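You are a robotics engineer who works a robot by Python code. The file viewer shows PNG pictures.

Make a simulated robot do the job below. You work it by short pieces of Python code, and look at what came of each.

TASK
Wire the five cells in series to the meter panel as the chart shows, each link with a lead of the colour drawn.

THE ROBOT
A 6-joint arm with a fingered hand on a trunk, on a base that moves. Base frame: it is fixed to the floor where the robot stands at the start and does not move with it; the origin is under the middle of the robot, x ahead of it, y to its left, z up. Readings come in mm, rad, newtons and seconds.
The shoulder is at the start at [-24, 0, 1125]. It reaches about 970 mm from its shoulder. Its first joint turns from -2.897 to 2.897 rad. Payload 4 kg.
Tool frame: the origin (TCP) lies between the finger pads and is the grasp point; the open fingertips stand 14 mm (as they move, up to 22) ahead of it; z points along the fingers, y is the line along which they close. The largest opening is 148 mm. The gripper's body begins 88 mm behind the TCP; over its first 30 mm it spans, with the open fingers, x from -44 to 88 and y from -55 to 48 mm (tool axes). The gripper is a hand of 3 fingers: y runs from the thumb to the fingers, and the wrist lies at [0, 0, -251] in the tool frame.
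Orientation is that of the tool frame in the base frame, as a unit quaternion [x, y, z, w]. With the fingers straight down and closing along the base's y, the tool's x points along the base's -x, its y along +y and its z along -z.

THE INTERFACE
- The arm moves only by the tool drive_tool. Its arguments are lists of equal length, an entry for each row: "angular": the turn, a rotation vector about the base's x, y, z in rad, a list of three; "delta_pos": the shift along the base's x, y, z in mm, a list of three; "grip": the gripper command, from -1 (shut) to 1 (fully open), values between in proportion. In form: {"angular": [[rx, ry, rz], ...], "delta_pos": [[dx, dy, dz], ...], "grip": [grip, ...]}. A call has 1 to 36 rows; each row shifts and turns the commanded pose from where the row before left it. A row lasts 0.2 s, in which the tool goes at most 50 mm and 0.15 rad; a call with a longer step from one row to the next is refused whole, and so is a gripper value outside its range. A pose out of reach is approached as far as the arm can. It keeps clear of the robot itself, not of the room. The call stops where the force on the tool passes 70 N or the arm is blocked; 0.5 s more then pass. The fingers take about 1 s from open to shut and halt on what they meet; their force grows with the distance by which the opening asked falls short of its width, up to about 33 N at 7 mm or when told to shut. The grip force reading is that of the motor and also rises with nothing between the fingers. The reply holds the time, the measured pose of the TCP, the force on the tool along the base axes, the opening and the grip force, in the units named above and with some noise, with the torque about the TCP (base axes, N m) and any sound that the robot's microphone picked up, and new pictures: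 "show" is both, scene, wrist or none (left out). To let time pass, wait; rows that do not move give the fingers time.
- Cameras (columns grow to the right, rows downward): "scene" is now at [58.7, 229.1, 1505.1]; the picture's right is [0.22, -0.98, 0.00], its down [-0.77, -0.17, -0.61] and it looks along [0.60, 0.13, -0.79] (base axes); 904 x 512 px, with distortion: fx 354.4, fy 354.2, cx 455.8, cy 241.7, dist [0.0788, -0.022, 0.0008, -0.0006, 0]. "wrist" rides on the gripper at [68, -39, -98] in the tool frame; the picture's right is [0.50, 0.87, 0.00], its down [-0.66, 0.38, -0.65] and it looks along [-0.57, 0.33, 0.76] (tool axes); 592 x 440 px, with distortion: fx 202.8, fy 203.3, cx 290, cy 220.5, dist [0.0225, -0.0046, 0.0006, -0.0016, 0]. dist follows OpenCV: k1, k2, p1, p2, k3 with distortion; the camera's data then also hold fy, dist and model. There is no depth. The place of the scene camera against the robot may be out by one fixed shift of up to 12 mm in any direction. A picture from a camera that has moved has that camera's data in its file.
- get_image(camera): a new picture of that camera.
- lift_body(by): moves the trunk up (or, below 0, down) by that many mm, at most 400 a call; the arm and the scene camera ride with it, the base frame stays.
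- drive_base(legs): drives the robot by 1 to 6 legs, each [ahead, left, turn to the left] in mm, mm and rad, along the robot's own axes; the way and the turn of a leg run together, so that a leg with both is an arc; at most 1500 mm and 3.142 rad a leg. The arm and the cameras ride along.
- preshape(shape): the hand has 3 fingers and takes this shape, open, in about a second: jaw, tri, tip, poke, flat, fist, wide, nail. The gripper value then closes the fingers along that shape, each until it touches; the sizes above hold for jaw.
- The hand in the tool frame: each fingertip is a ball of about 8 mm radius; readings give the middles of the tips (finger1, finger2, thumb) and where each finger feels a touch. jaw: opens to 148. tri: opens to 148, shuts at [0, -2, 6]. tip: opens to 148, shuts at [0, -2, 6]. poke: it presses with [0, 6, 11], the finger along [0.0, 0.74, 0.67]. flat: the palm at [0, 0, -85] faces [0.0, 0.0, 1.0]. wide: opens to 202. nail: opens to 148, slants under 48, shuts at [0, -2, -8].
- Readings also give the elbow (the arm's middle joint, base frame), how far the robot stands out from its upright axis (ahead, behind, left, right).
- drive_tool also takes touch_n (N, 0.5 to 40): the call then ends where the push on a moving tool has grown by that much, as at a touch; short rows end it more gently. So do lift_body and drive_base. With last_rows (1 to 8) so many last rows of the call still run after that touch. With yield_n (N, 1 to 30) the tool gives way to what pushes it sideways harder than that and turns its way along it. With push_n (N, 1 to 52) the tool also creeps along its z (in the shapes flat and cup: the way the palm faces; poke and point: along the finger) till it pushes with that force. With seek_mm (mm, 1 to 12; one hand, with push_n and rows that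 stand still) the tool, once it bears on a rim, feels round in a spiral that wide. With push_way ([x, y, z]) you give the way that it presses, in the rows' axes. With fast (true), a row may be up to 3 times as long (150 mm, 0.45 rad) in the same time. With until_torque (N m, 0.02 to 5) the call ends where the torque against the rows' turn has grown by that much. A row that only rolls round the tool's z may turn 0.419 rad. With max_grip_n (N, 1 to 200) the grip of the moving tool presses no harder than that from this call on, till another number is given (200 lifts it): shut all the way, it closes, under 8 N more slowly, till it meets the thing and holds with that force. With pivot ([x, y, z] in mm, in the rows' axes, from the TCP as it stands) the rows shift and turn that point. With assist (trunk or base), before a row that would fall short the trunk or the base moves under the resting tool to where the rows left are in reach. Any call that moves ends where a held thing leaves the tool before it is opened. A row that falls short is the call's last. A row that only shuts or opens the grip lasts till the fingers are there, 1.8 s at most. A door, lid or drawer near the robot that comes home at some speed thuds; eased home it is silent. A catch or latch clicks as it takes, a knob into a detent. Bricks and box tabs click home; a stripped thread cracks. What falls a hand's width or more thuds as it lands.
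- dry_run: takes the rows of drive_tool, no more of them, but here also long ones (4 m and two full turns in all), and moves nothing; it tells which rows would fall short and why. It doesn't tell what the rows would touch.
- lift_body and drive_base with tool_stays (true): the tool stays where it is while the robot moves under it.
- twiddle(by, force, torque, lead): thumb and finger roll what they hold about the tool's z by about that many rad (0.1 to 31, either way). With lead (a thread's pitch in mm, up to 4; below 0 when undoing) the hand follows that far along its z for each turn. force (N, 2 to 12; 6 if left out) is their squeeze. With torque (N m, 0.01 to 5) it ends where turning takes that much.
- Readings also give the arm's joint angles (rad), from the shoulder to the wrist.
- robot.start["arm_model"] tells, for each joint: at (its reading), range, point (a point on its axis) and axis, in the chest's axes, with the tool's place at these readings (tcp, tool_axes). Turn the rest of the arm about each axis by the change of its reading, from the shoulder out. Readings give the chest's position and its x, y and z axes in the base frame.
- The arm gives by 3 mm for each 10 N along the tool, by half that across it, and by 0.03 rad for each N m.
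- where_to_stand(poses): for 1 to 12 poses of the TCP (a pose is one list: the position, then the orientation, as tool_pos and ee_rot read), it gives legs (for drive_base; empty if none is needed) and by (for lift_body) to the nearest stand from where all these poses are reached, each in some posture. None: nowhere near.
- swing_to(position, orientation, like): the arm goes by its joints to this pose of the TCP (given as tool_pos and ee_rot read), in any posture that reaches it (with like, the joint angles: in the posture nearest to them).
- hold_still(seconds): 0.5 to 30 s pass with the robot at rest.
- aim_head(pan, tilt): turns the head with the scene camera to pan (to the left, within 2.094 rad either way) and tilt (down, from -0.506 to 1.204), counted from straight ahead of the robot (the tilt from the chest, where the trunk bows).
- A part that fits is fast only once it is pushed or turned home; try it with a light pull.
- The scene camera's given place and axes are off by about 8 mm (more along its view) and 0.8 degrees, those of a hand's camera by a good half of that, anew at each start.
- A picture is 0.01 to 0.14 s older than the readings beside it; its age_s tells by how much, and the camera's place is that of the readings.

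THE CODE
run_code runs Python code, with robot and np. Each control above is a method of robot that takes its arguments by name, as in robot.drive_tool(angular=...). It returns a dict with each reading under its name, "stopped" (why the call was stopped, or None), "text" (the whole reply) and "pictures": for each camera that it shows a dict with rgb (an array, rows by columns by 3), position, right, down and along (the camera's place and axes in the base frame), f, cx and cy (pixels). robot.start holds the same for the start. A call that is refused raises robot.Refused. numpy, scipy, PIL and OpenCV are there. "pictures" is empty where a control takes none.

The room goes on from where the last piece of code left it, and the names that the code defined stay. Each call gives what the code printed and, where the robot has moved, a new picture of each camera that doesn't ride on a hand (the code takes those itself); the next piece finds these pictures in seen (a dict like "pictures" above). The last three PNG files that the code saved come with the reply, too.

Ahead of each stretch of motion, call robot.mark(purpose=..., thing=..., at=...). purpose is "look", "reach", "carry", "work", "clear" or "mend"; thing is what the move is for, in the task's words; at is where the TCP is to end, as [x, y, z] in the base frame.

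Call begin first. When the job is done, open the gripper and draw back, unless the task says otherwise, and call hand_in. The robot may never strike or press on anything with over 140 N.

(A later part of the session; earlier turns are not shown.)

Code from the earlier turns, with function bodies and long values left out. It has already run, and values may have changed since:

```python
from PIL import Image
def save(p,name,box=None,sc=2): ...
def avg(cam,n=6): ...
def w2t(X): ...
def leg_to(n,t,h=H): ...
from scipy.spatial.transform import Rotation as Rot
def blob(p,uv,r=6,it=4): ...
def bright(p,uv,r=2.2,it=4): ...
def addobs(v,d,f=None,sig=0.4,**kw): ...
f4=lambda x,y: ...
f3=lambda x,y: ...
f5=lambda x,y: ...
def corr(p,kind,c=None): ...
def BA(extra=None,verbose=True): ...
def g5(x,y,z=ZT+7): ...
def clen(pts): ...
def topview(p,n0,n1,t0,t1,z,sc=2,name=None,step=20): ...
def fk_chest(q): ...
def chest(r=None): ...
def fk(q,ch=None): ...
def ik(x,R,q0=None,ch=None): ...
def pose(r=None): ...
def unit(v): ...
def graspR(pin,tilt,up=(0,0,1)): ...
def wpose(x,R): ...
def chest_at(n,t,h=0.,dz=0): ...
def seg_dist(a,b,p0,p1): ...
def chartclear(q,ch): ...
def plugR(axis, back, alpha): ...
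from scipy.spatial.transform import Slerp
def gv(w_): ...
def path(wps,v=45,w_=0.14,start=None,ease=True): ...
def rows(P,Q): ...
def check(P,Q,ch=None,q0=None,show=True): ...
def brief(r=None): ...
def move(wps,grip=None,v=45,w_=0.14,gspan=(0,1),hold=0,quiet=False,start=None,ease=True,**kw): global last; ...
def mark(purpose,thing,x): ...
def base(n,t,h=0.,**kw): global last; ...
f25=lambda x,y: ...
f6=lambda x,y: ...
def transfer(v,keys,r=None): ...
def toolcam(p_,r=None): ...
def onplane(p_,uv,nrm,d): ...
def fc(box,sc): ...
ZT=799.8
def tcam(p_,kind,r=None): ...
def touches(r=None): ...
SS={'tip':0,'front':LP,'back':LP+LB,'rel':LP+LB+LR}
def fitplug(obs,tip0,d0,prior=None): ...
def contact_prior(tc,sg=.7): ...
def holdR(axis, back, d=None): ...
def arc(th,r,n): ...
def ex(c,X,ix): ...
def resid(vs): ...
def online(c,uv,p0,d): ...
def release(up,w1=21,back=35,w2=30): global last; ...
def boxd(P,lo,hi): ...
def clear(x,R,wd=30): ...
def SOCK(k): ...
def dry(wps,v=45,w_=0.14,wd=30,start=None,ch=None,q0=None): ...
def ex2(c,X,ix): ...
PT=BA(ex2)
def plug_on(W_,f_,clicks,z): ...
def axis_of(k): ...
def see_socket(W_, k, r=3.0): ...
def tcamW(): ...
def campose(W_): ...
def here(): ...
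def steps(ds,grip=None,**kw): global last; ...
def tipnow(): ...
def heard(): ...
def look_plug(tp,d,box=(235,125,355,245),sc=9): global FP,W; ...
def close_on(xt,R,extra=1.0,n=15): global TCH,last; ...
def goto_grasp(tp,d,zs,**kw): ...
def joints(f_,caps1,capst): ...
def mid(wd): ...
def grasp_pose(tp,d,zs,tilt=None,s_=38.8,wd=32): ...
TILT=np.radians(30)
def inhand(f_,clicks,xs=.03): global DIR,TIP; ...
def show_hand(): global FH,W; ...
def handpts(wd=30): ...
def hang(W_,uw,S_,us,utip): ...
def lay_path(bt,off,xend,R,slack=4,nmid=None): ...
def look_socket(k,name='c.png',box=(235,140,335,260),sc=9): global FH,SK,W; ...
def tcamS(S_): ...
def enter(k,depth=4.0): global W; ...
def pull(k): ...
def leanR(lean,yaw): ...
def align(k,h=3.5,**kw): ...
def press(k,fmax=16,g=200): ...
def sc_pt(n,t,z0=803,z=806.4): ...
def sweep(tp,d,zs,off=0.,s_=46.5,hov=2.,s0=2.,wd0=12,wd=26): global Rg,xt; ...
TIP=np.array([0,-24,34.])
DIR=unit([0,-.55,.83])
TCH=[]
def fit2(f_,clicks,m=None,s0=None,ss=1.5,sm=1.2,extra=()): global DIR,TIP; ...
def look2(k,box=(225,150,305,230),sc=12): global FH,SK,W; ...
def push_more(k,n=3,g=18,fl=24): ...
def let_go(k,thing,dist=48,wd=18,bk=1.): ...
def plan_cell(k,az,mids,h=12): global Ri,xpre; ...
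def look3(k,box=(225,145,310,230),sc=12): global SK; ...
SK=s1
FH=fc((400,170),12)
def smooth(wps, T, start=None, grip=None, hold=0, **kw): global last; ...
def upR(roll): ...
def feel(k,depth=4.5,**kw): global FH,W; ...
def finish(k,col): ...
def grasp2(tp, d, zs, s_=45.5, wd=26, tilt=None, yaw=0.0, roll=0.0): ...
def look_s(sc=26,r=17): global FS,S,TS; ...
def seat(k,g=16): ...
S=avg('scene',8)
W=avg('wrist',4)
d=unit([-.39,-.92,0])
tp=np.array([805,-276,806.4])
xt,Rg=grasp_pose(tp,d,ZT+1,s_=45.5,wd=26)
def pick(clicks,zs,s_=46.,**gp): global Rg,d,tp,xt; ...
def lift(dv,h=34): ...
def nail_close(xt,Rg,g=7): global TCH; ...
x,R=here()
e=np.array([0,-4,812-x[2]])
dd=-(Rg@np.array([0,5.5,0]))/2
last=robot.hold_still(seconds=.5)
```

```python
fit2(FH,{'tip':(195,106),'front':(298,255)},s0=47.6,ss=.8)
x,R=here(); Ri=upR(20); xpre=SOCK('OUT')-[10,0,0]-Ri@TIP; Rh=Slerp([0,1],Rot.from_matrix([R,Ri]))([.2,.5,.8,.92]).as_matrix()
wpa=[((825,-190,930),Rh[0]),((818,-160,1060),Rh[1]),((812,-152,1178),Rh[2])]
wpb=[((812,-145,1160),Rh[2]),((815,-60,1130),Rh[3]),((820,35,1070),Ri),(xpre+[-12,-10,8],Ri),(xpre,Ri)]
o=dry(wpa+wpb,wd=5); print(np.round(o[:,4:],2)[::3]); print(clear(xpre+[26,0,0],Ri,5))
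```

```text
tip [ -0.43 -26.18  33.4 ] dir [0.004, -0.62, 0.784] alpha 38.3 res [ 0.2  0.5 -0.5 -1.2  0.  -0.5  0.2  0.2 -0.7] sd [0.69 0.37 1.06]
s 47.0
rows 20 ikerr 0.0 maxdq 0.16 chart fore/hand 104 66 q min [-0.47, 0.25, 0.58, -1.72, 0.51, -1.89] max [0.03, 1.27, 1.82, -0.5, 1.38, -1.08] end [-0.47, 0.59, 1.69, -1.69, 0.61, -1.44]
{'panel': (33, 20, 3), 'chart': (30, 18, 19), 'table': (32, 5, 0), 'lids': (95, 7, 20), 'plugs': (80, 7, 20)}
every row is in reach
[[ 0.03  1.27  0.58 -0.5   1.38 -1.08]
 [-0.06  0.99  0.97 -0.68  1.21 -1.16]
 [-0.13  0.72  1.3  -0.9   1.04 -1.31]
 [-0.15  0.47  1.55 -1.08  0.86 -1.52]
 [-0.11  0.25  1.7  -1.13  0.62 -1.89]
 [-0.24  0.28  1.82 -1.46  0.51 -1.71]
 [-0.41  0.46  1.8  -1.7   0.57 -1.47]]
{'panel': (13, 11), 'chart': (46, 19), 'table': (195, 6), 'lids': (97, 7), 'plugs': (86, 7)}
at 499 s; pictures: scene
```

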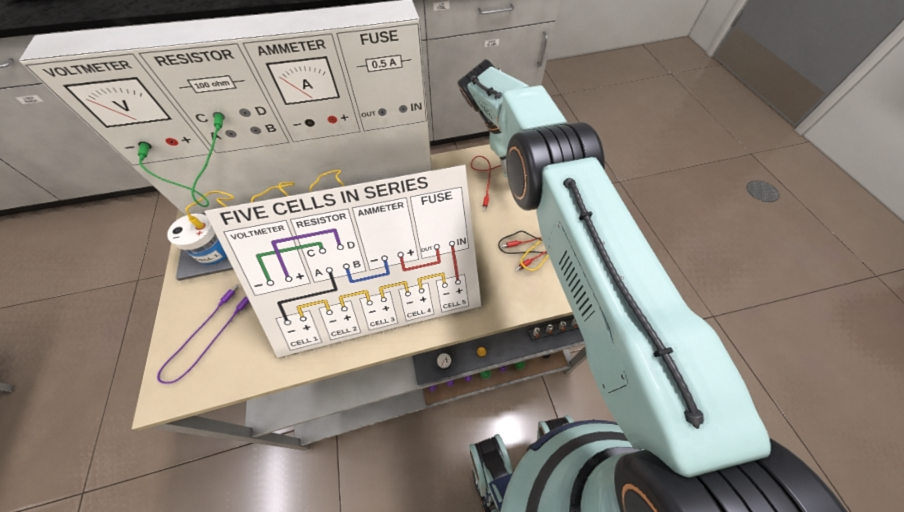

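```python
wpa[0]=((818,-205,930),Rh[0])
smooth(wpa,3.4,hold=1)
S=avg('scene',8); save(S,'s.png',(420,0,640,260),3.6); W=avg('wrist',4); save(W,'w.png',None,2)
```

```text
Traceback (most recent call last):
  File "code197", line 2, in <module>
    smooth(wpa,3.4,hold=1)
    ~~~~~~^^^^^^^^^^^^^^^^
  File "code169", line 8, in smooth
    dp,an=rows(P2,Q2); assert max(np.linalg.norm(dp,axis=1))<50 and max(np.linalg.norm(an,axis=1))<.15,(max(np.linalg.norm(dp,axis=1)),max(np.linalg.norm(an,axis=1)))
                              ^^^^^^^^^^^^^^^^^^^^^^^^^^^^^^^^^^^^^^^^^^^^^^^^^^^^^^^^^^^^^^^^^^^^^^^^
AssertionError: (np.float64(39.9346601373156), np.float64(0.1782471104707531))
at 499 s; pictures: none, as the robot has not moved
```

```python
smooth(wpa,4.2,hold=1)
S=avg('scene',8); save(S,'s.png',(420,0,640,260),3.6); W=avg('wrist',4); save(W,'w.png',None,2)
```

```text
t=503.7 x [ 812.22 -151.46 1178.8 ] z [0.668, -0.427, -0.61] y [-0.645, 0.075, -0.76] F [-0.45  0.04 -0.7 ] w 1.9 gf 9.3 tips [[9.3, 3.6, -8.4], [-8.1, 3.8, -8.2], [0.7, -6.1, -9.4]] stop None
  | touch: [[2.5, 1.6, -4.8], [-2.5, 1.6, -4.8], -]
  | joints allow a turn about the tool's z of: [4.887, -1.047]
  | stops so far: 1
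at 507 s; pictures: scene, s.png, w.png
```

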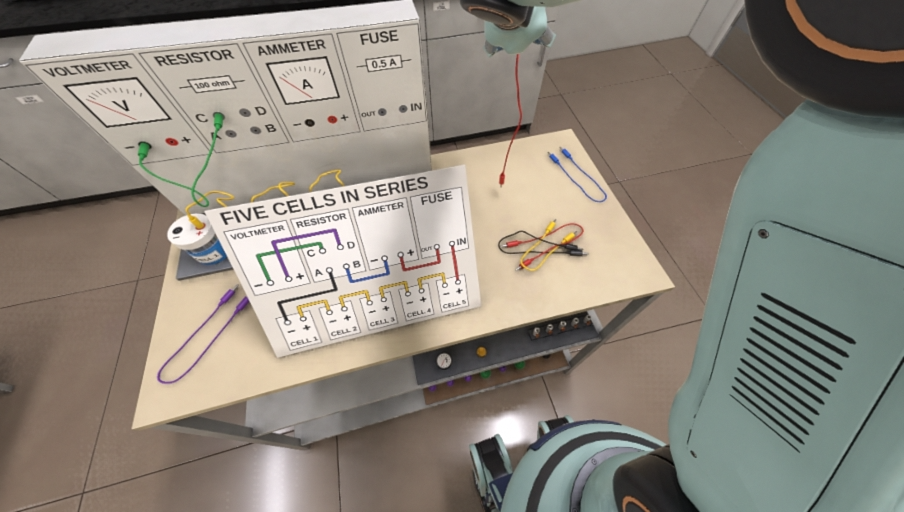

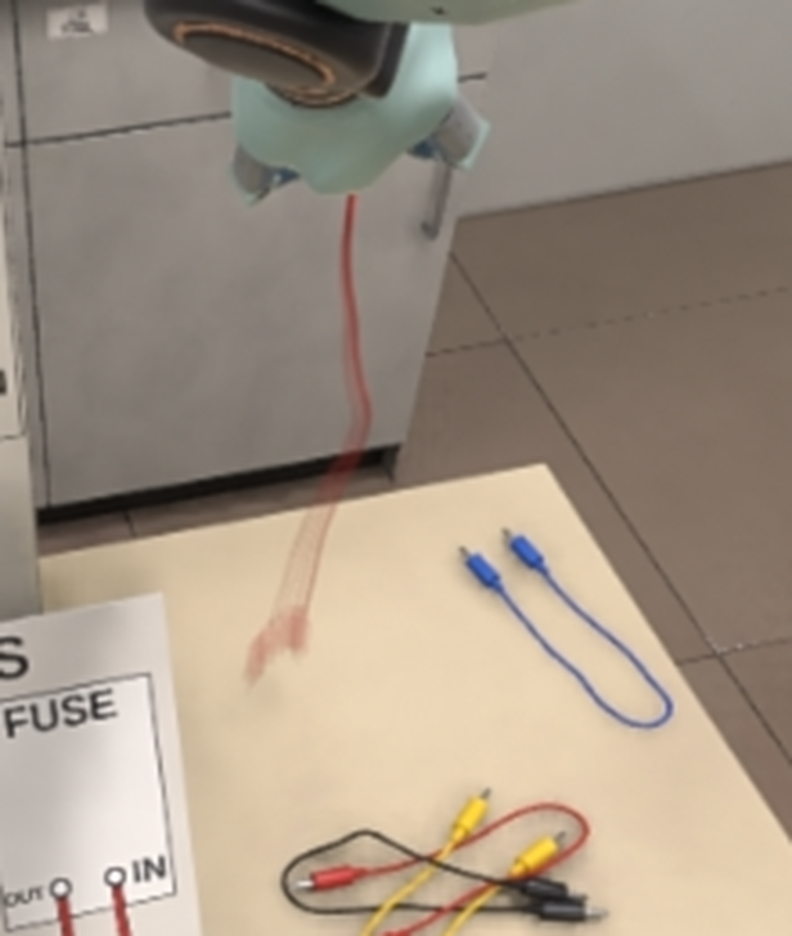

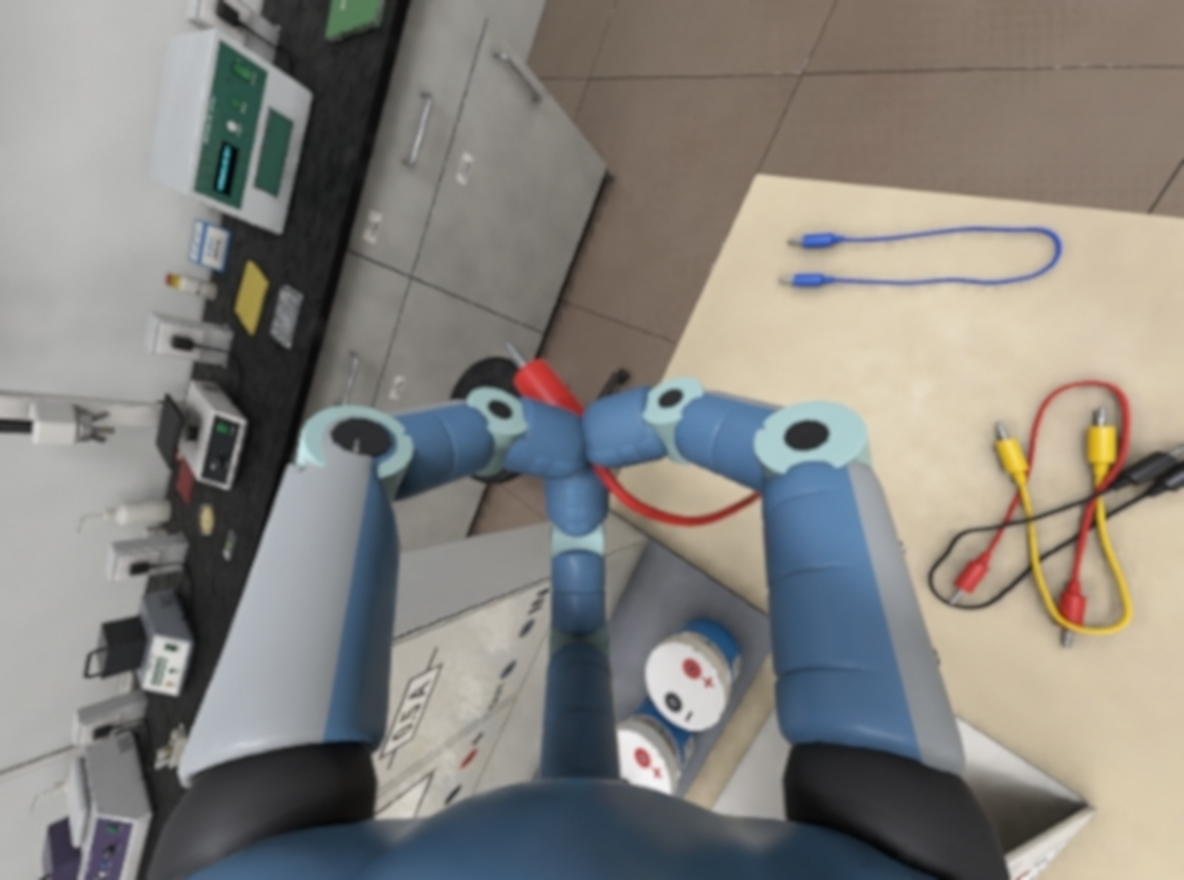

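```python
print(SS,TIP,DIR,TILT,PT)
S=avg('scene',6); save(S,'s.png',2) if False else Image.fromarray(S['rgb']).resize((1808,1024),Image.BICUBIC).save('s.png')
```

```text
{'tip': 0, 'front': 15.5, 'back': 42.0, 'rel': 52.0} [ -0.43 -26.18  33.4 ] [ 0.   -0.62  0.78] 0.5235987755982988 {'1+': array([408.64, 821.06, 900.11]), '1-': array([388.19, 855.5 , 900.06]), '2+': array([465.33, 726.92, 900.06]), '2-': array([444.68, 761.28, 900.09]), '3+': array([521.98, 632.77, 900.09]), '3-': array([501.37, 667.07, 900.15]), '4+': array([578.75, 538.68, 900.06]), '4-': array([558.06, 572.97, 900.08]), 'A': array([ 561.26,  790.24, 1014.6 ]), 'A+': array([ 658.58,  628.17, 1014.62]), 'A-': array([ 635.94,  665.87, 1014.82]), 'B': array([ 584.01,  752.51, 1014.64]), 'C': array([ 561.36,  790.4 , 1054.58]), 'D': array([ 584.02,  752.46, 1054.6 ]), 'IN': array([ 732.94,  504.21, 1014.61]), 'OUT': array([ 710.4 ,  541.88, 1014.61]), 'V+': array([ 509.35,  876.89, 1014.68]), 'V-': array([ 486.81,  914.42, 1014.66]), 'c1-': array([285.04, 572.36, 868.02]), 'c3+': array([374.03, 425.48, 866.93]), 'c5+': array([449.45, 300.5 , 866.15]), 'cA-': array([421.16, 429.99, 943.04]), 'cD': array([402.62, 496.3 , 978.64]), 'cIN': array([485.34, 322.98, 943.24]), 'cV-': array([322.78, 594.66, 942.76]), 'chBL': array([233.4 , 585.93, 810.83]), 'chBR': array([435.56, 249.21, 810.83]), 'chTL': array([ 362.16,  666.53, 1065.5 ]), 'chTR': array([ 567.12,  324.98, 1065.48]), 'k1tip': array([638.14,  63.35, 806.66]), 'k2tip': array([677.49,  64.58, 807.63]), 'pTL': array([ 462. ,  955. , 1180.9]), 'pTLb': array([ 521.05,  992.24, 1180.86]), 'pTR': array([ 760.45,  463.79, 1180.77]), 'tBR': array([1047.45,  134.15,  799.61]), 'tFL': array([ 69.34, 753.97, 799.58]), 'tFR': array([ 603.91, -132.17,  799.64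]), 'y1tip': array([589.56, -19.17, 806.41]), 'y2tip': array([603.13, -56.86, 804.79])}
at 511 s; pictures: s.png
```

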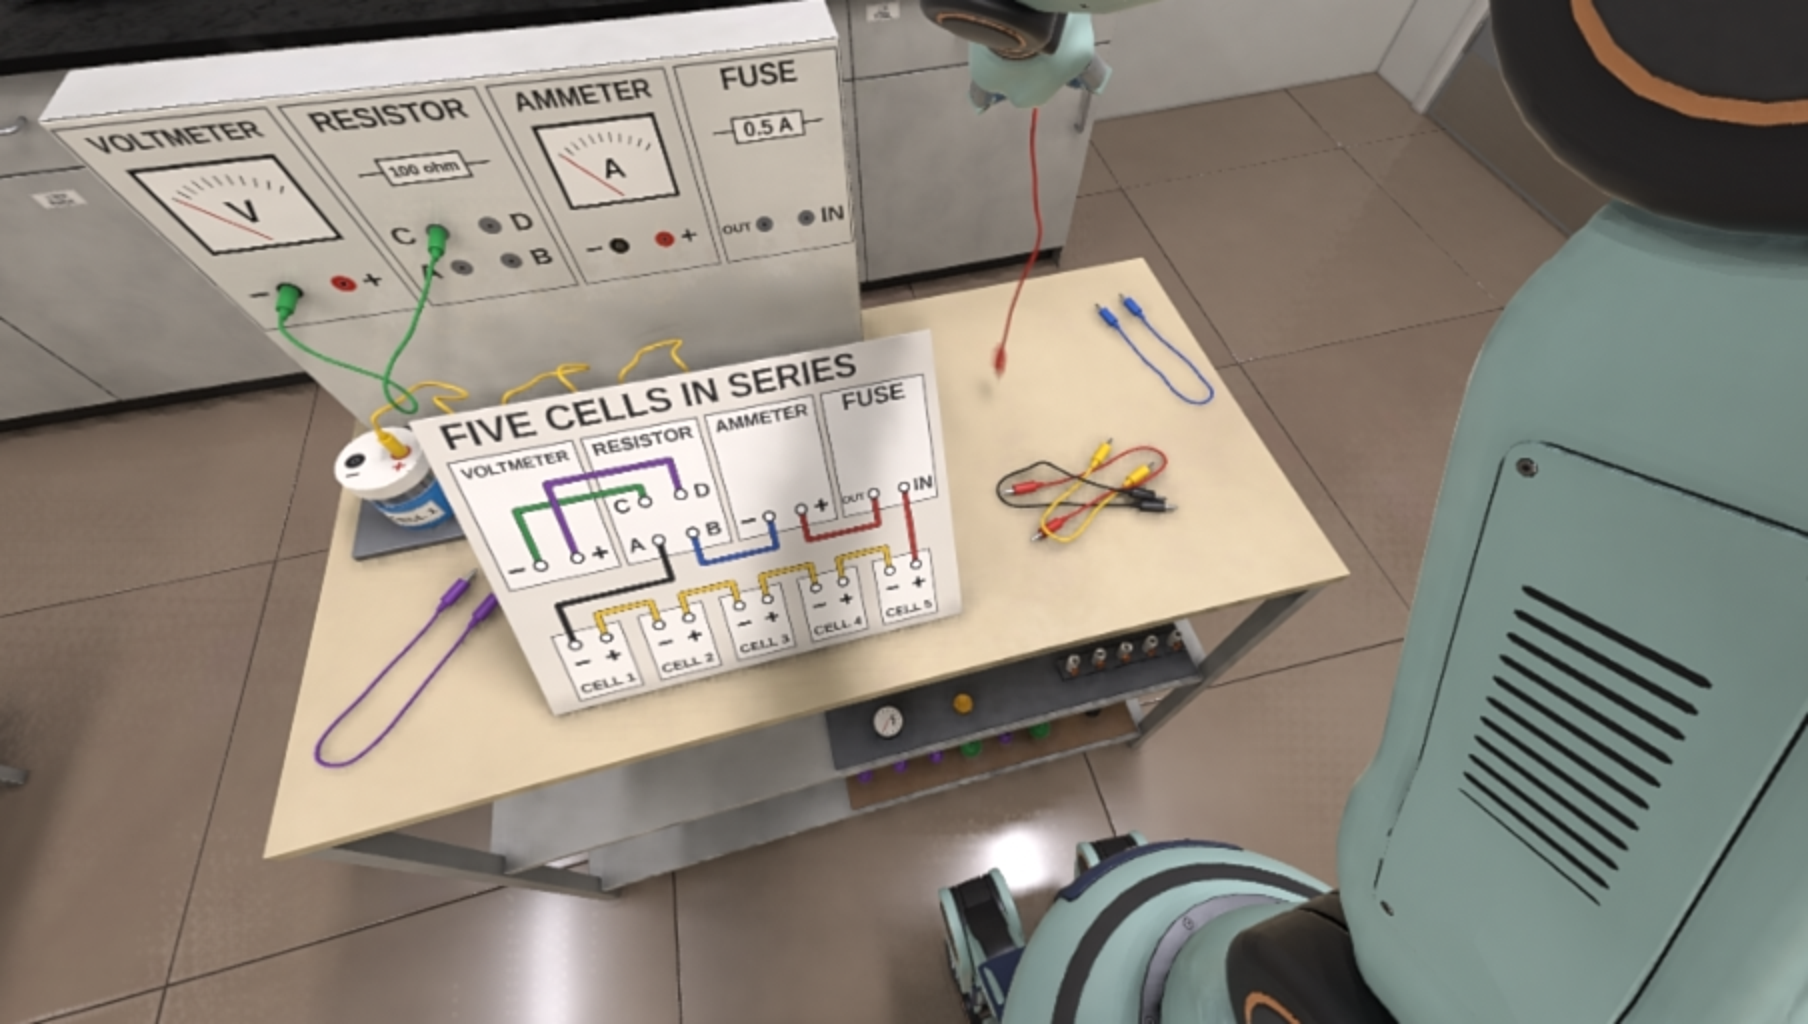

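```python
wpb[0]=((812,-158,1160),wpb[0][1])
print([np.round(w[0]).tolist() if not isinstance(w[0],tuple) else w[0] for w in wpb])
mark('carry','red lead to fuse OUT',xpre)
move(wpb,v=24,w_=.1,hold=2)
look3('OUT')
S=avg('scene',3); Image.fromarray(S['rgb']).crop((250,50,700,300)).resize((1350,750),Image.BICUBIC).save('s.png')
```

```text
[(812, -158, 1160), (815, -60, 1130), (820, 35, 1070), [824.0, 85.0, 1023.0], [836.0, 95.0, 1015.0]]
t=514.4 x [ 836.74   92.88 1014.  ] z [0.783, -0.214, -0.584] y [-0.622, -0.274, -0.734] F [-0.61  0.72 -0.1 ] w 1.8 gf 9.0 tips [[9.3, 3.6, -8.4], [-8.1, 3.8, -8.2], [0.7, -6.1, -9.4]] stop None
  | mean force: [-0.04, 0.15, -0.38]
  | touch: [[2.6, 1.8, -4.9], [-3.1, 2.0, -5.4], -]
  | joints allow a turn about the tool's z of: [4.363, -1.571]
  | stops so far: 1
socket [ 888.36   97.   1014.21] off [ 0.   1.5 -0.4] [[2.6, 1.8, -4.9], [-3.1, 2.0, -5.4], None]
pred [[381.0, 324.0], [513.0, 508.0], [768.0, 863.0], [875.0, 1013.0]] sock [[270.0, 233.0]] tip-SK [-11.14  -2.39   0.32]
at 514 s; pictures: scene, c.png, s.png
```

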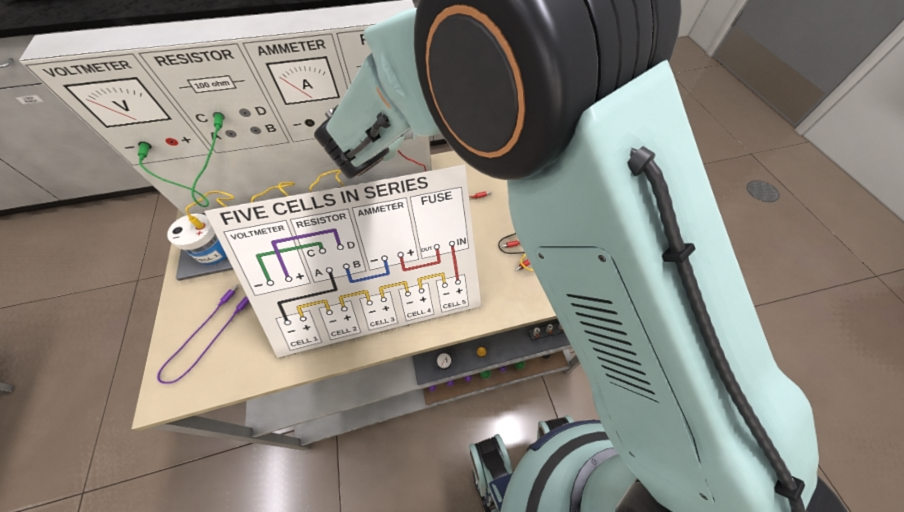

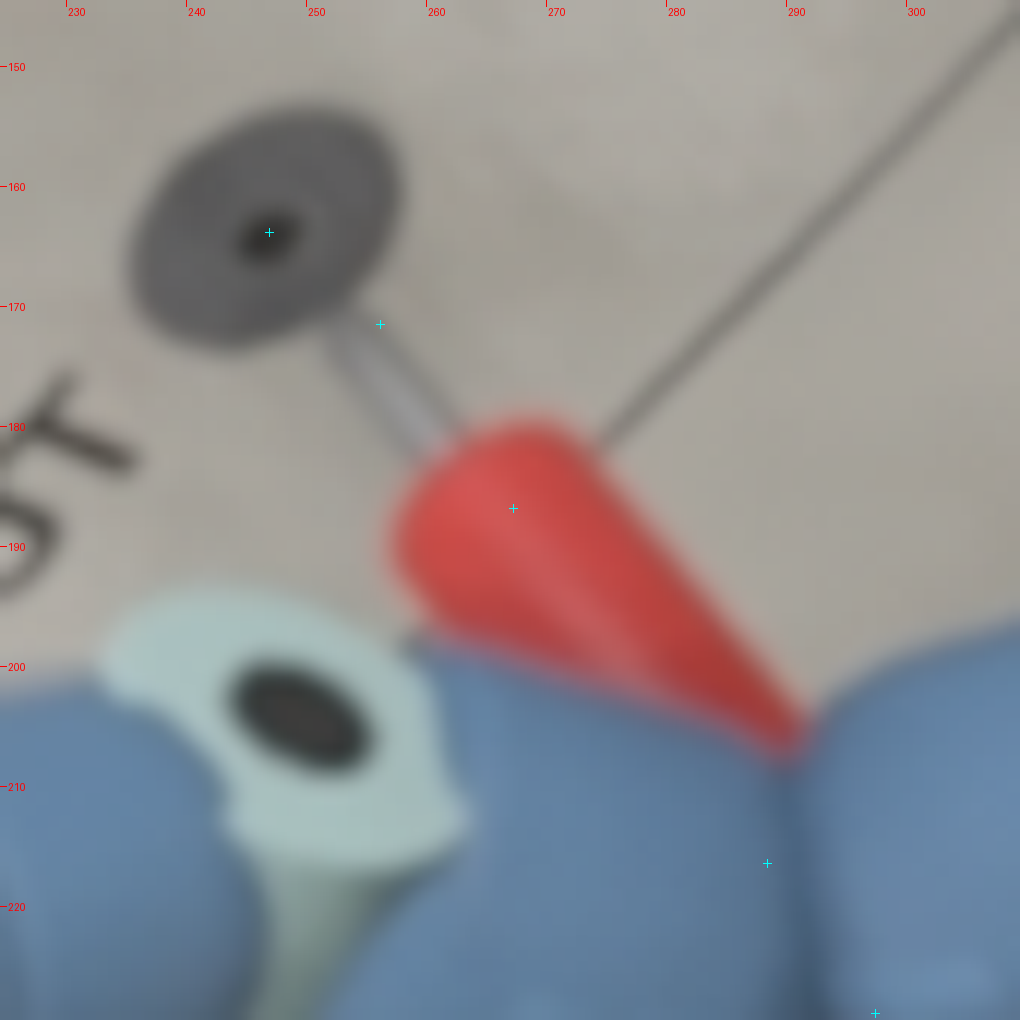

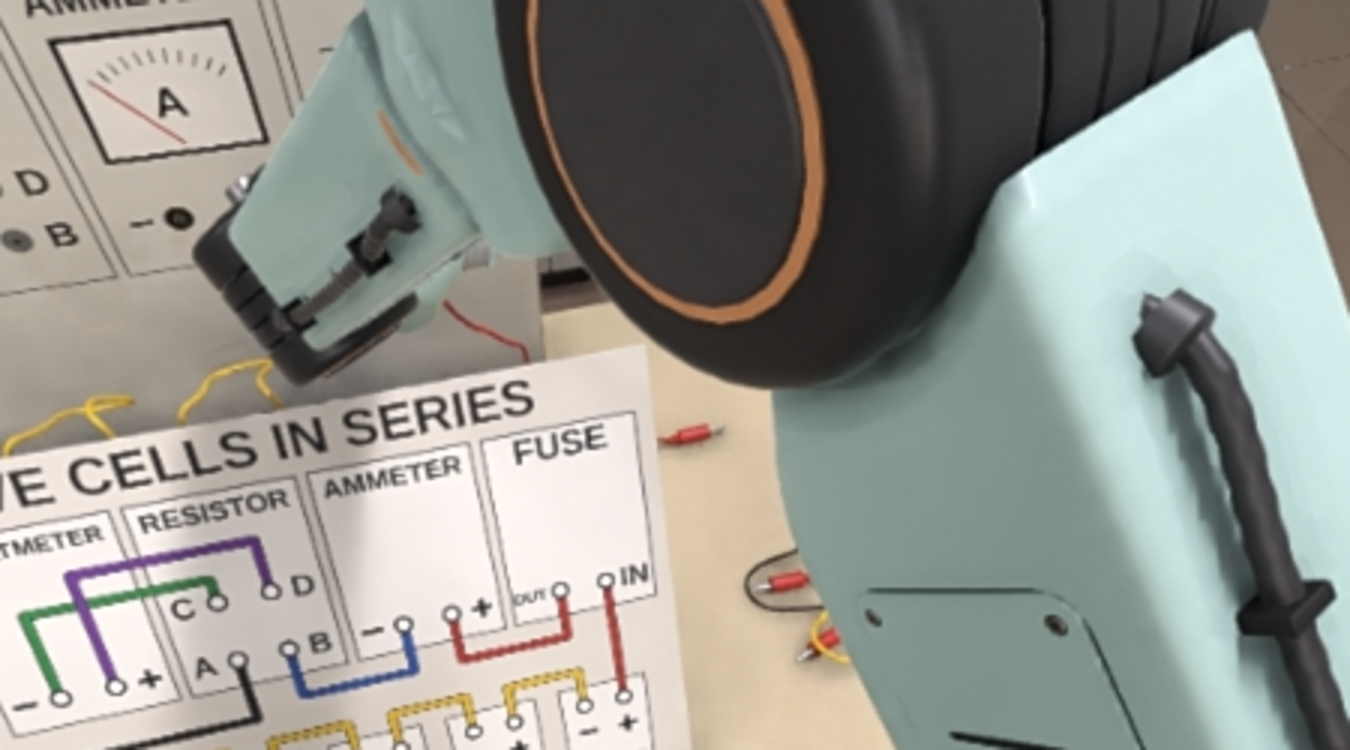

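```python
fit2(FH,{'tip':(345,324),'front':(487,507)},s0=47.5,ss=.8)
x,R=here(); print('dir',R@DIR,'tip-SK',tipnow()-SK)
```

```text
tip [ -0.45 -28.1   31.6 ] dir [-0.01, -0.636, 0.772] alpha 39.5 res [ 0.1 -0.  -0.3  0.  -0.   0.1  0.1  0.1 -0.1] sd [0.7  0.36 1.06]
s 47.4
dir [1.   0.02 0.01] tip-SK [-11.35  -1.45   2.77]
at 514 s; pictures: none, as the robot has not moved
```

```python
mark('work','red plug into fuse OUT',SK+[15.5,0,0]-R@TIP)
feel('OUT')
```

```text
lat [ 0.    1.45 -2.77] h 11.4
tip-socket [ 3.94 -0.85  0.41] F [-1.1   0.31  0.5 ] touch [[2.7, 2.7, -4.6], [-3.0, 3.2, -4.2], None]
at 517 s; pictures: scene, c.png
```

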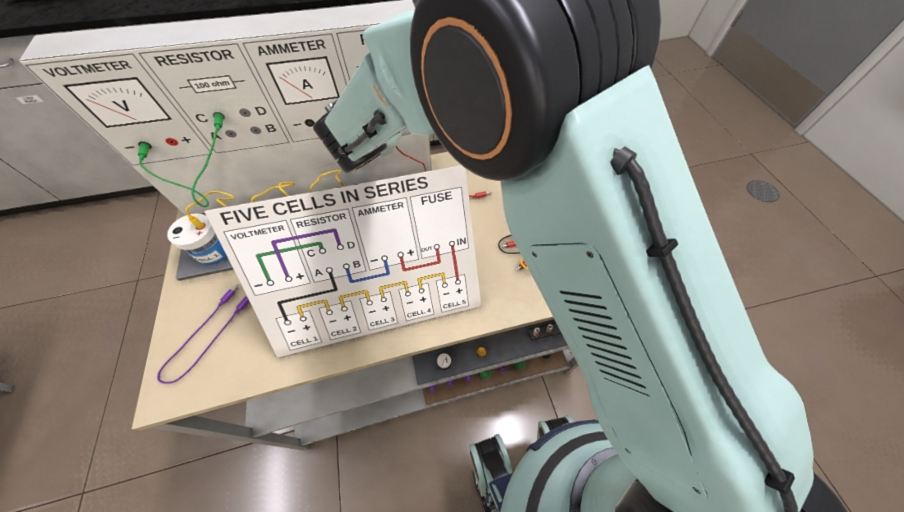

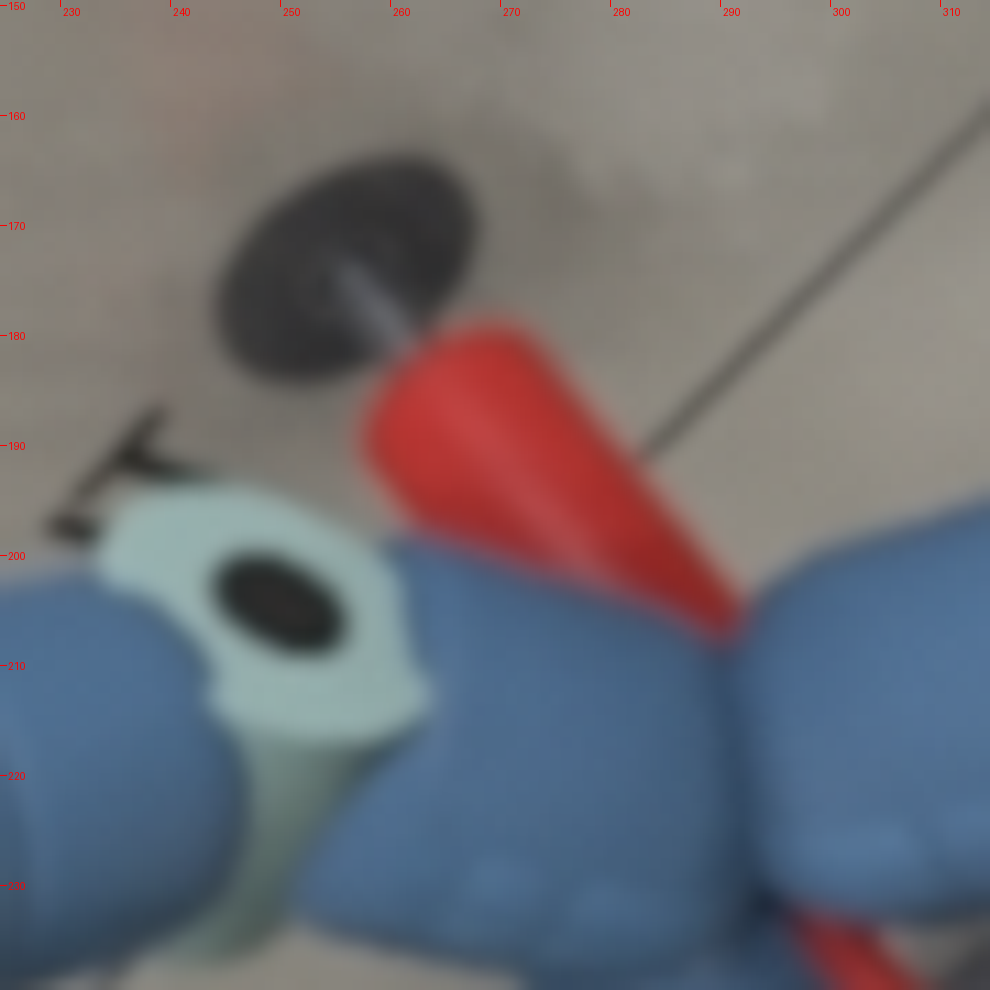

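```python
finish('OUT','red')
```

```text
depth 10.7 F [-16.33  -0.52   2.2 ] None [] [[3.0, 3.9, -2.4], [-3.4, 4.7, -4.5], None]
depth 13.8 F [-11.85  -0.65   2.4 ] [] [[3.8, 4.2, -2.7], [-2.4, 3.7, -4.2], None]
depth 15.8 F [-15.09   0.37   0.3 ] ['heard: snap'] [[3.5, 4.3, -2.6], [-3.3, 4.1, -4.1], None]
snap True
pull 2.6 N, moved 1.5 []
True
at 523 s; pictures: scene, w.png
```

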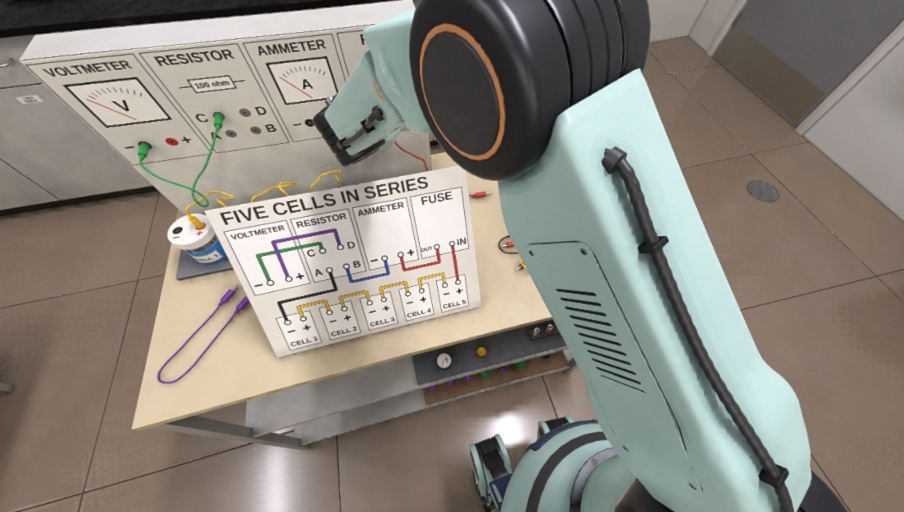

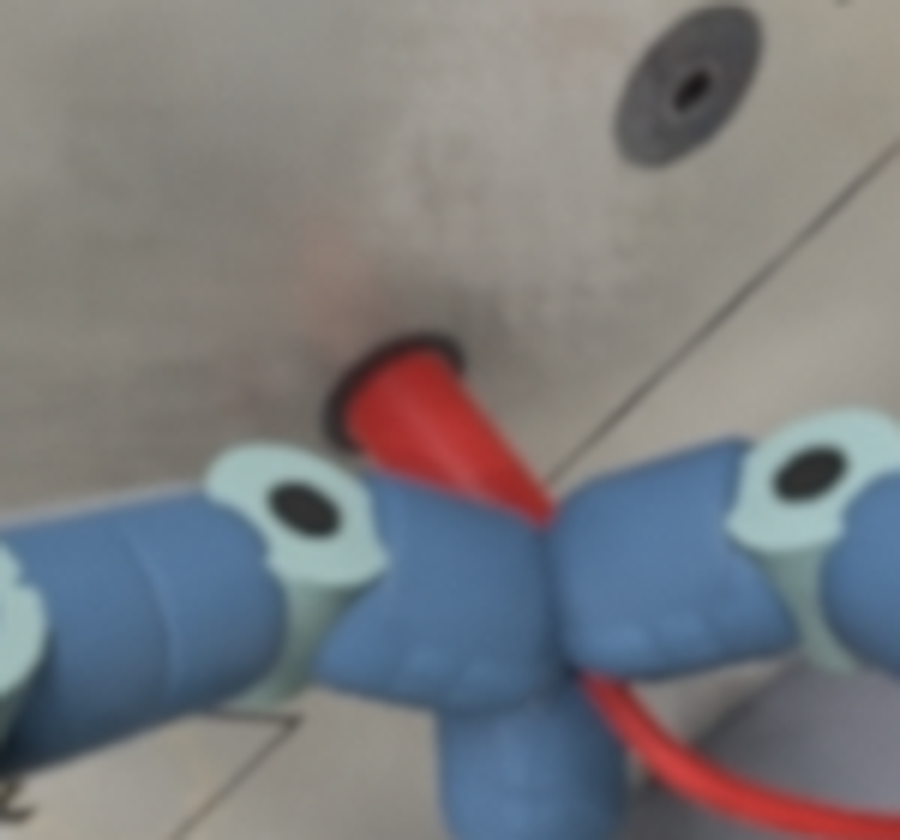

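```python
S=avg('scene',8); topview(corr(S,'s'),700,860,-200,-40,ZT+6.4,6,'s.png')
print(last['joint angles'])
```

```text
[-0.447, 0.639, 0.0, 1.595, -1.644, 0.595, -1.511]
at 523 s; pictures: s.png
```

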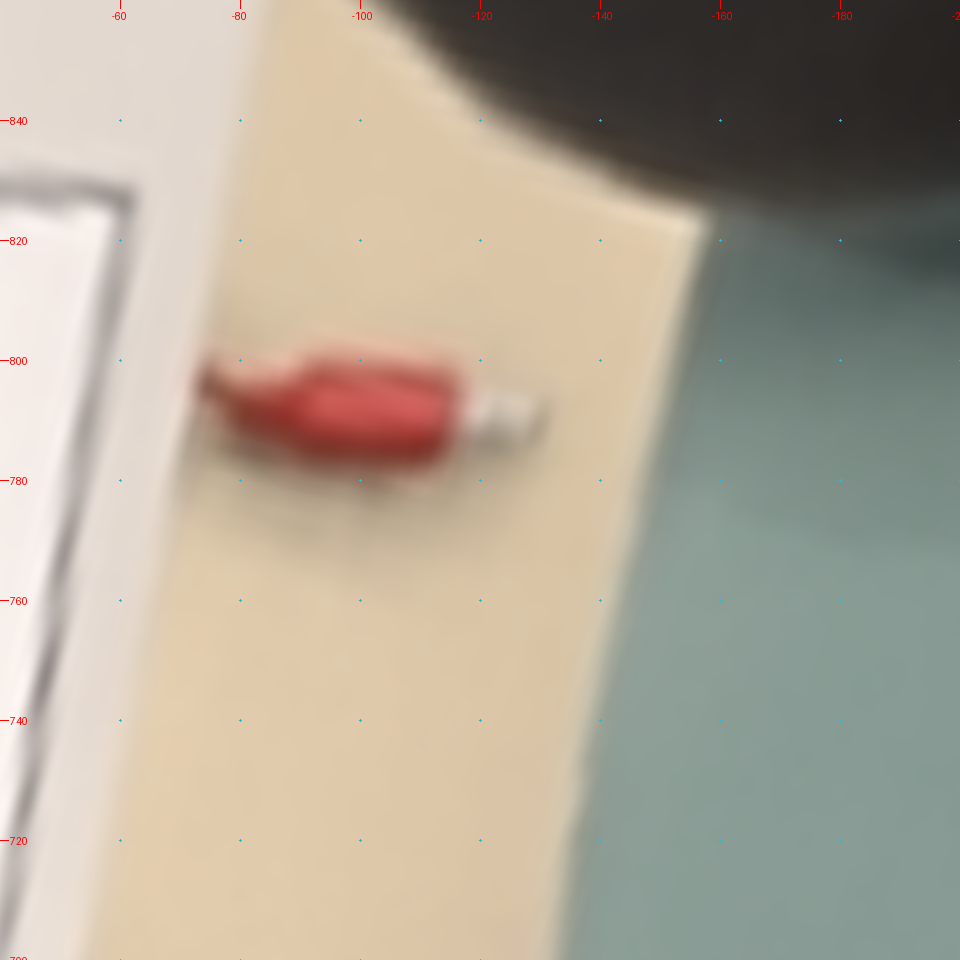

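```python
tp=np.array([790,-130,ZT+6.4]); d=unit([-.05,-1,0]); zs=ZT+.3
xt,Rg=grasp_pose(tp,d,zs,s_=45.5,wd=26); print(xt,clear(xt,Rg,26))
x,R=pose(); dv=unit(axis_of('OUT')-R[:,2]); w0=[(x+dv*18,R),(x+dv*50,R)]
Rh=Slerp([0,1],Rot.from_matrix([R,Rg]))([.25,.6,.9]).as_matrix()
wp=[((790,40,1055),Rh[0]),((790,-70,1010),Rh[1]),((790,-110,900),Rh[2]),(xt+[0,-6,30],Rg),(xt+[0,0,10],Rg)]
dry(w0+wp,v=36,wd=26)
```

```text
[791.61 -97.88 806.49] {'panel': (46, 20), 'chart': (98, 20), 'table': (1, 0), 'lids': (31, 18), 'plugs': (38, 20)}
rows 17 ikerr 0.0 maxdq 0.13 chart fore/hand 69 66 q min [-0.52, 0.48, 1.09, -1.68, 0.59, -1.51] max [-0.17, 1.07, 1.75, -0.61, 1.08, -0.99] end [-0.18, 1.07, 1.09, -0.61, 1.08, -0.99]
{'panel': (8, 11, 0), 'chart': (29, 18, 2), 'table': (11, 0, 17), 'lids': (37, 18, 17), 'plugs': (6, 0, 0)}
every row is in reach
at 523 s; pictures: scene
```

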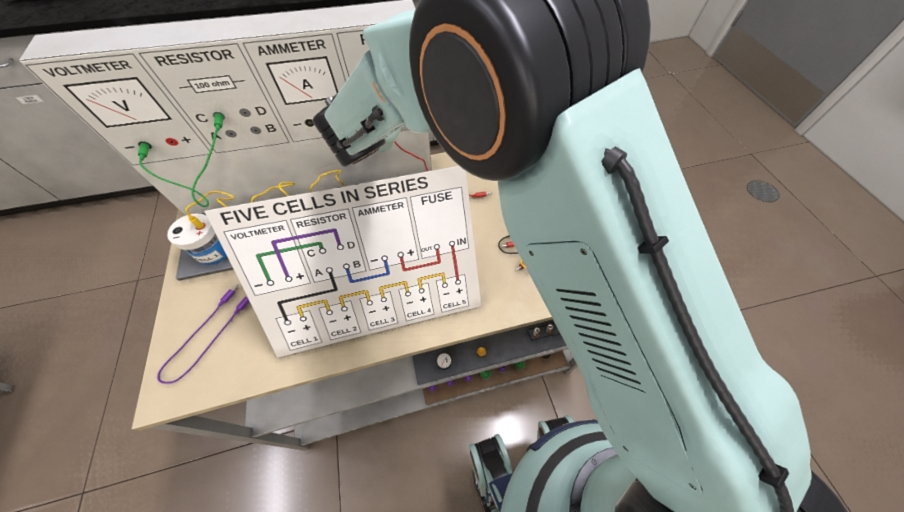

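```python
w0=let_go('OUT','red lead',50,wd=22,bk=1)
mark('reach','free plug of the red lead',xt)
move(w0+wp,grip=gv(26),v=34,hold=2)
look_plug(tp,d,(225,125,345,245))
```

```text
t=528.7 x [790.77 -99.42 814.4 ] z [-0.021, -0.503, -0.864] y [0.047, 0.863, -0.503] F [-0.84  0.74  1.2 ] w 25.4 gf 0.1 tips [[17.8, 10.2, -8.6], [-18.3, 10.0, -8.3], [-0.2, -20.8, -7.8]] stop None
  | mean force: [0.06, 0.19, -0.63]
  | joints allow a turn about the tool's z of: [3.84, -1.92]
  | stops so far: 1
pred {'tip': [328.0, 551.0], 'front': [484.0, 686.0], 'back': [759.0, 925.0], 'rel': [866.0, 1018.0]}
at 529 s; pictures: scene, c.png
```

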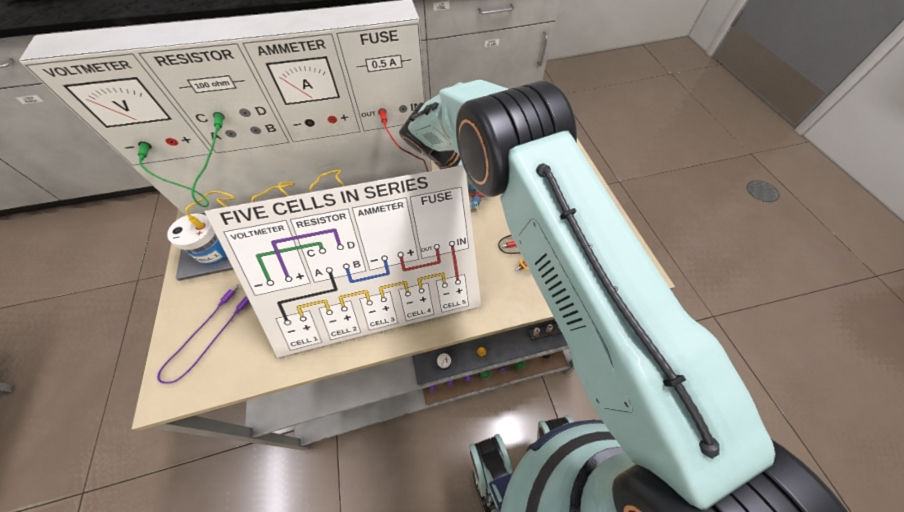

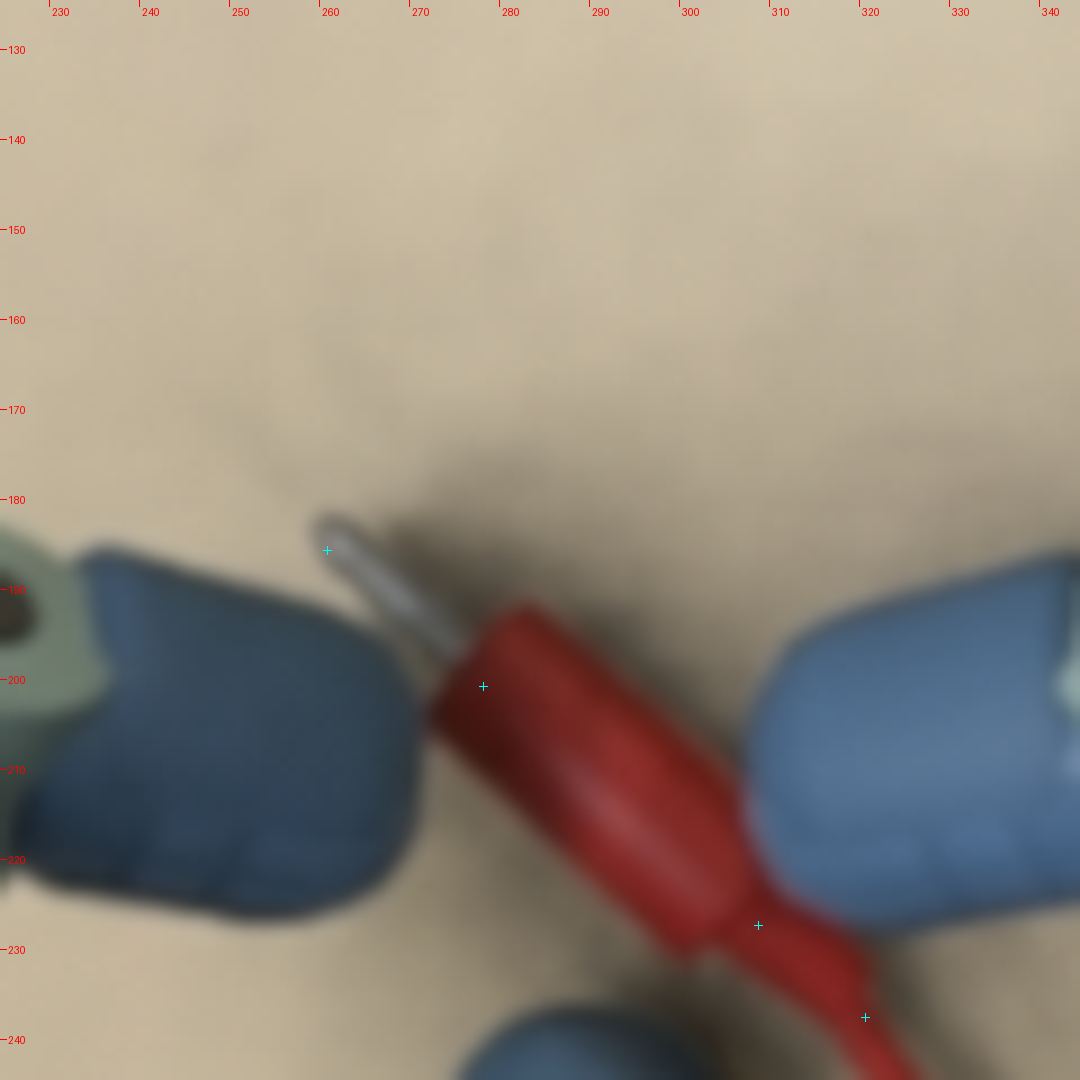

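```python
pick({'tip':(325,527),'front':(478,662),'back':(738,903),'rel':(845,993)},zs)
if all(touches()[:2]):
    mark('carry','red plug to ammeter +',SOCK('A+')-[10,0,0]-upR(20)@TIP)
    lift((0,0))
```

```text
plug tip [ 788.25 -131.56  806.5 ] dir [-0.07 -1.    0.  ] scale 0.97
[ 1.43  2.22 -8.37] turn 1.3
down [1.36 2.39 1.71] [ 1.61 -0.62  1.7 ] [[18.0, 16.6, -0.8], [-17.9, 15.8, -1.1], None]
closed [[10.9, 6.4, -11.6], [-11.0, 6.0, -9.4], [0.9, -13.2, -11.5]] [[6.0, 2.6, -4.3], [-5.0, 4.1, -3.4], [1.3, -7.4, -4.7]] 7.0 [-0.72  0.55  5.9 ]
t=533.3 x [792.38 -91.74 837.6 ] z [-0.021, -0.503, -0.864] y [0.045, 0.863, -0.503] F [-0.67  0.05 -0.5 ] w 5.8 gf 9.0 tips [[8.4, 3.8, -9.2], [-9.3, 4.9, -8.7], [0.1, -8.4, -10.9]] stop None
  | touch: [[3.3, 3.9, -4.0], [-3.4, 4.3, -4.4], [0.7, -1.9, -4.9]]
  | joints allow a turn about the tool's z of: [4.014, -1.92]
  | stops so far: 1
at 533 s; pictures: scene, c.png
```

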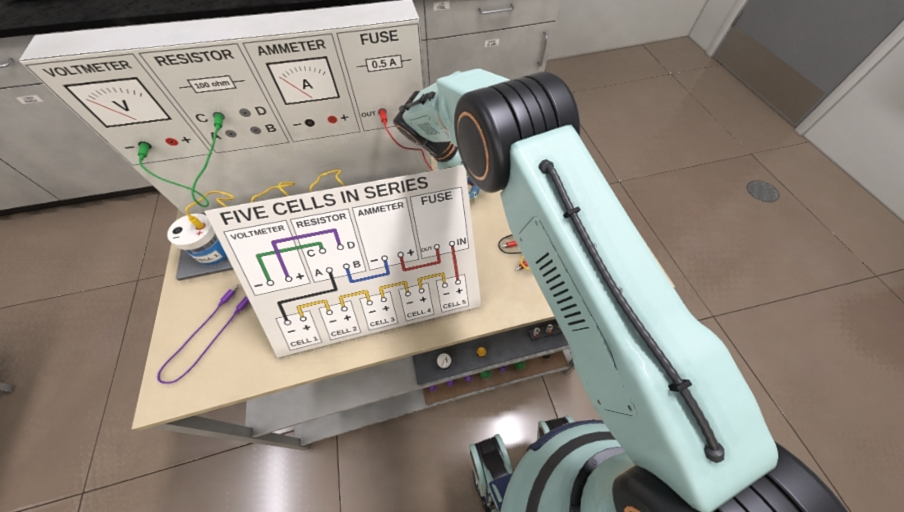

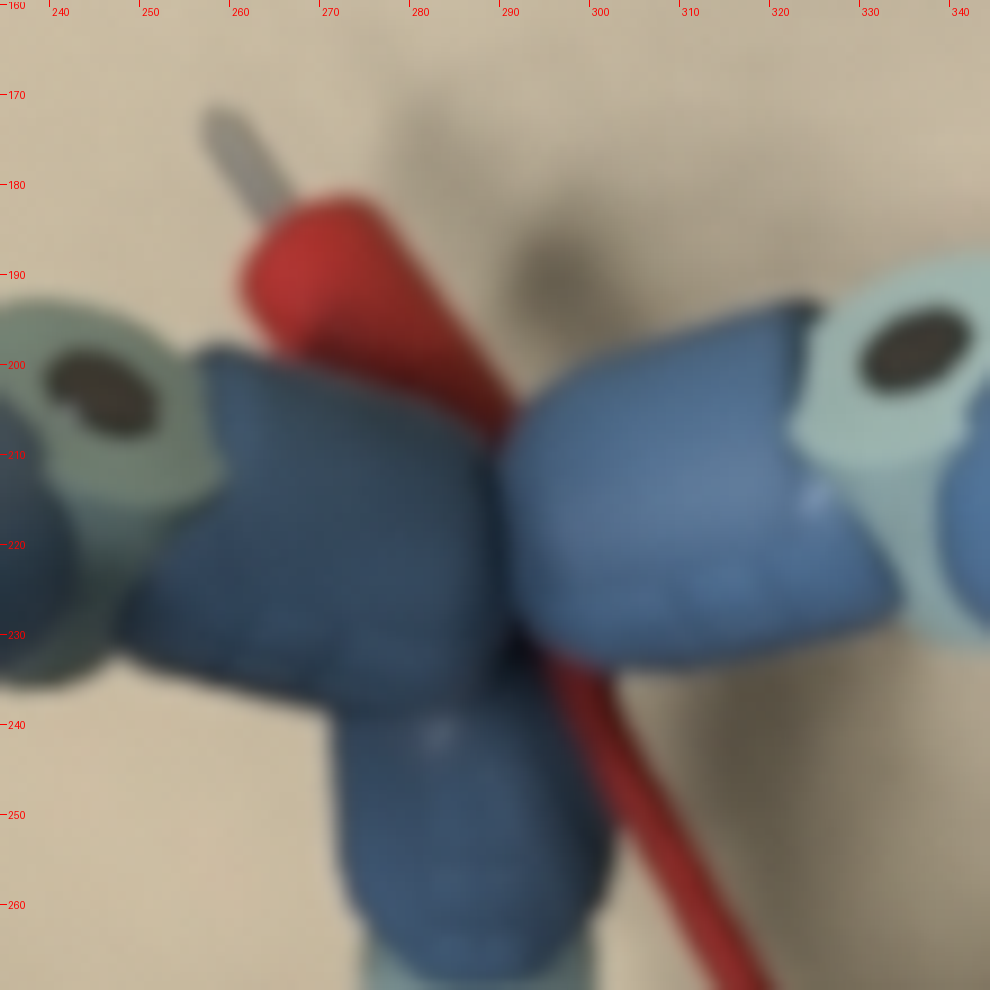

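```python
fit2(FH,{'tip':(220,122),'front':(310,255)},s0=47.5,ss=.8)
x,R=pose(); Ri=upR(20); xpre=SOCK('A+')-[10,0,0]-Ri@TIP
Rh=Slerp([0,1],Rot.from_matrix([R,Ri]))([.15,.5,.85]).as_matrix()
wp=[((795,-75,920),Rh[0]),((795,-20,1030),Rh[1]),((800,90,1065),Rh[2]),(xpre+[-16,-12,12],Ri),(xpre,Ri)]
dry(wp,v=30,wd=6); P,Q=path(wp,30); print(np.round(P+Q.apply(TIP)))
print(clear(xpre+[27,0,0],Ri,5))
```

```text
tip [ -1.02 -24.05  34.19] dir [-0.018, -0.586, 0.81] alpha 35.9 res [-0.2  0.   0.4  0.  -0.  -0.1 -0.2 -0.2  0.1] sd [0.68 0.38 1.03]
s 47.6
rows 18 ikerr 0.0 maxdq 0.08 chart fore/hand 82 61 q min [-0.62, 0.49, 1.1, -1.58, 0.74, -1.48] max [-0.19, 1.03, 1.7, -0.61, 1.1, -0.99] end [-0.62, 0.71, 1.49, -1.56, 0.74, -1.48]
{'panel': (39, 11, 18), 'chart': (25, 19, 18), 'table': (34, 0, 0), 'lids': (37, 17, 0), 'plugs': (41, 20, 0)}
every row is in reach
[[ 792. -130.  820.]
 [ 793. -129.  832.]
 [ 798. -124.  861.]
 [ 802. -118.  890.]
 [ 806. -110.  918.]
 [ 810. -100.  947.]
 [ 815.  -87.  974.]
 [ 819.  -72. 1000.]
 [ 823.  -55. 1020.]
 [ 827.  -34. 1033.]
 [ 830.   -7. 1045.]
 [ 834.   23. 1055.]
 [ 838.   54. 1061.]
 [ 841.   85. 1064.]
 [ 845.  115. 1058.]
 [ 850.  143. 1048.]
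 [ 857.  170. 1035.]
 [ 870.  191. 1020.]
 [ 879.  196. 1015.]]
{'panel': (12, 11), 'chart': (40, 19), 'table': (195, 7), 'lids': (98, 7), 'plugs': (60, 2)}
at 533 s; pictures: scene
```

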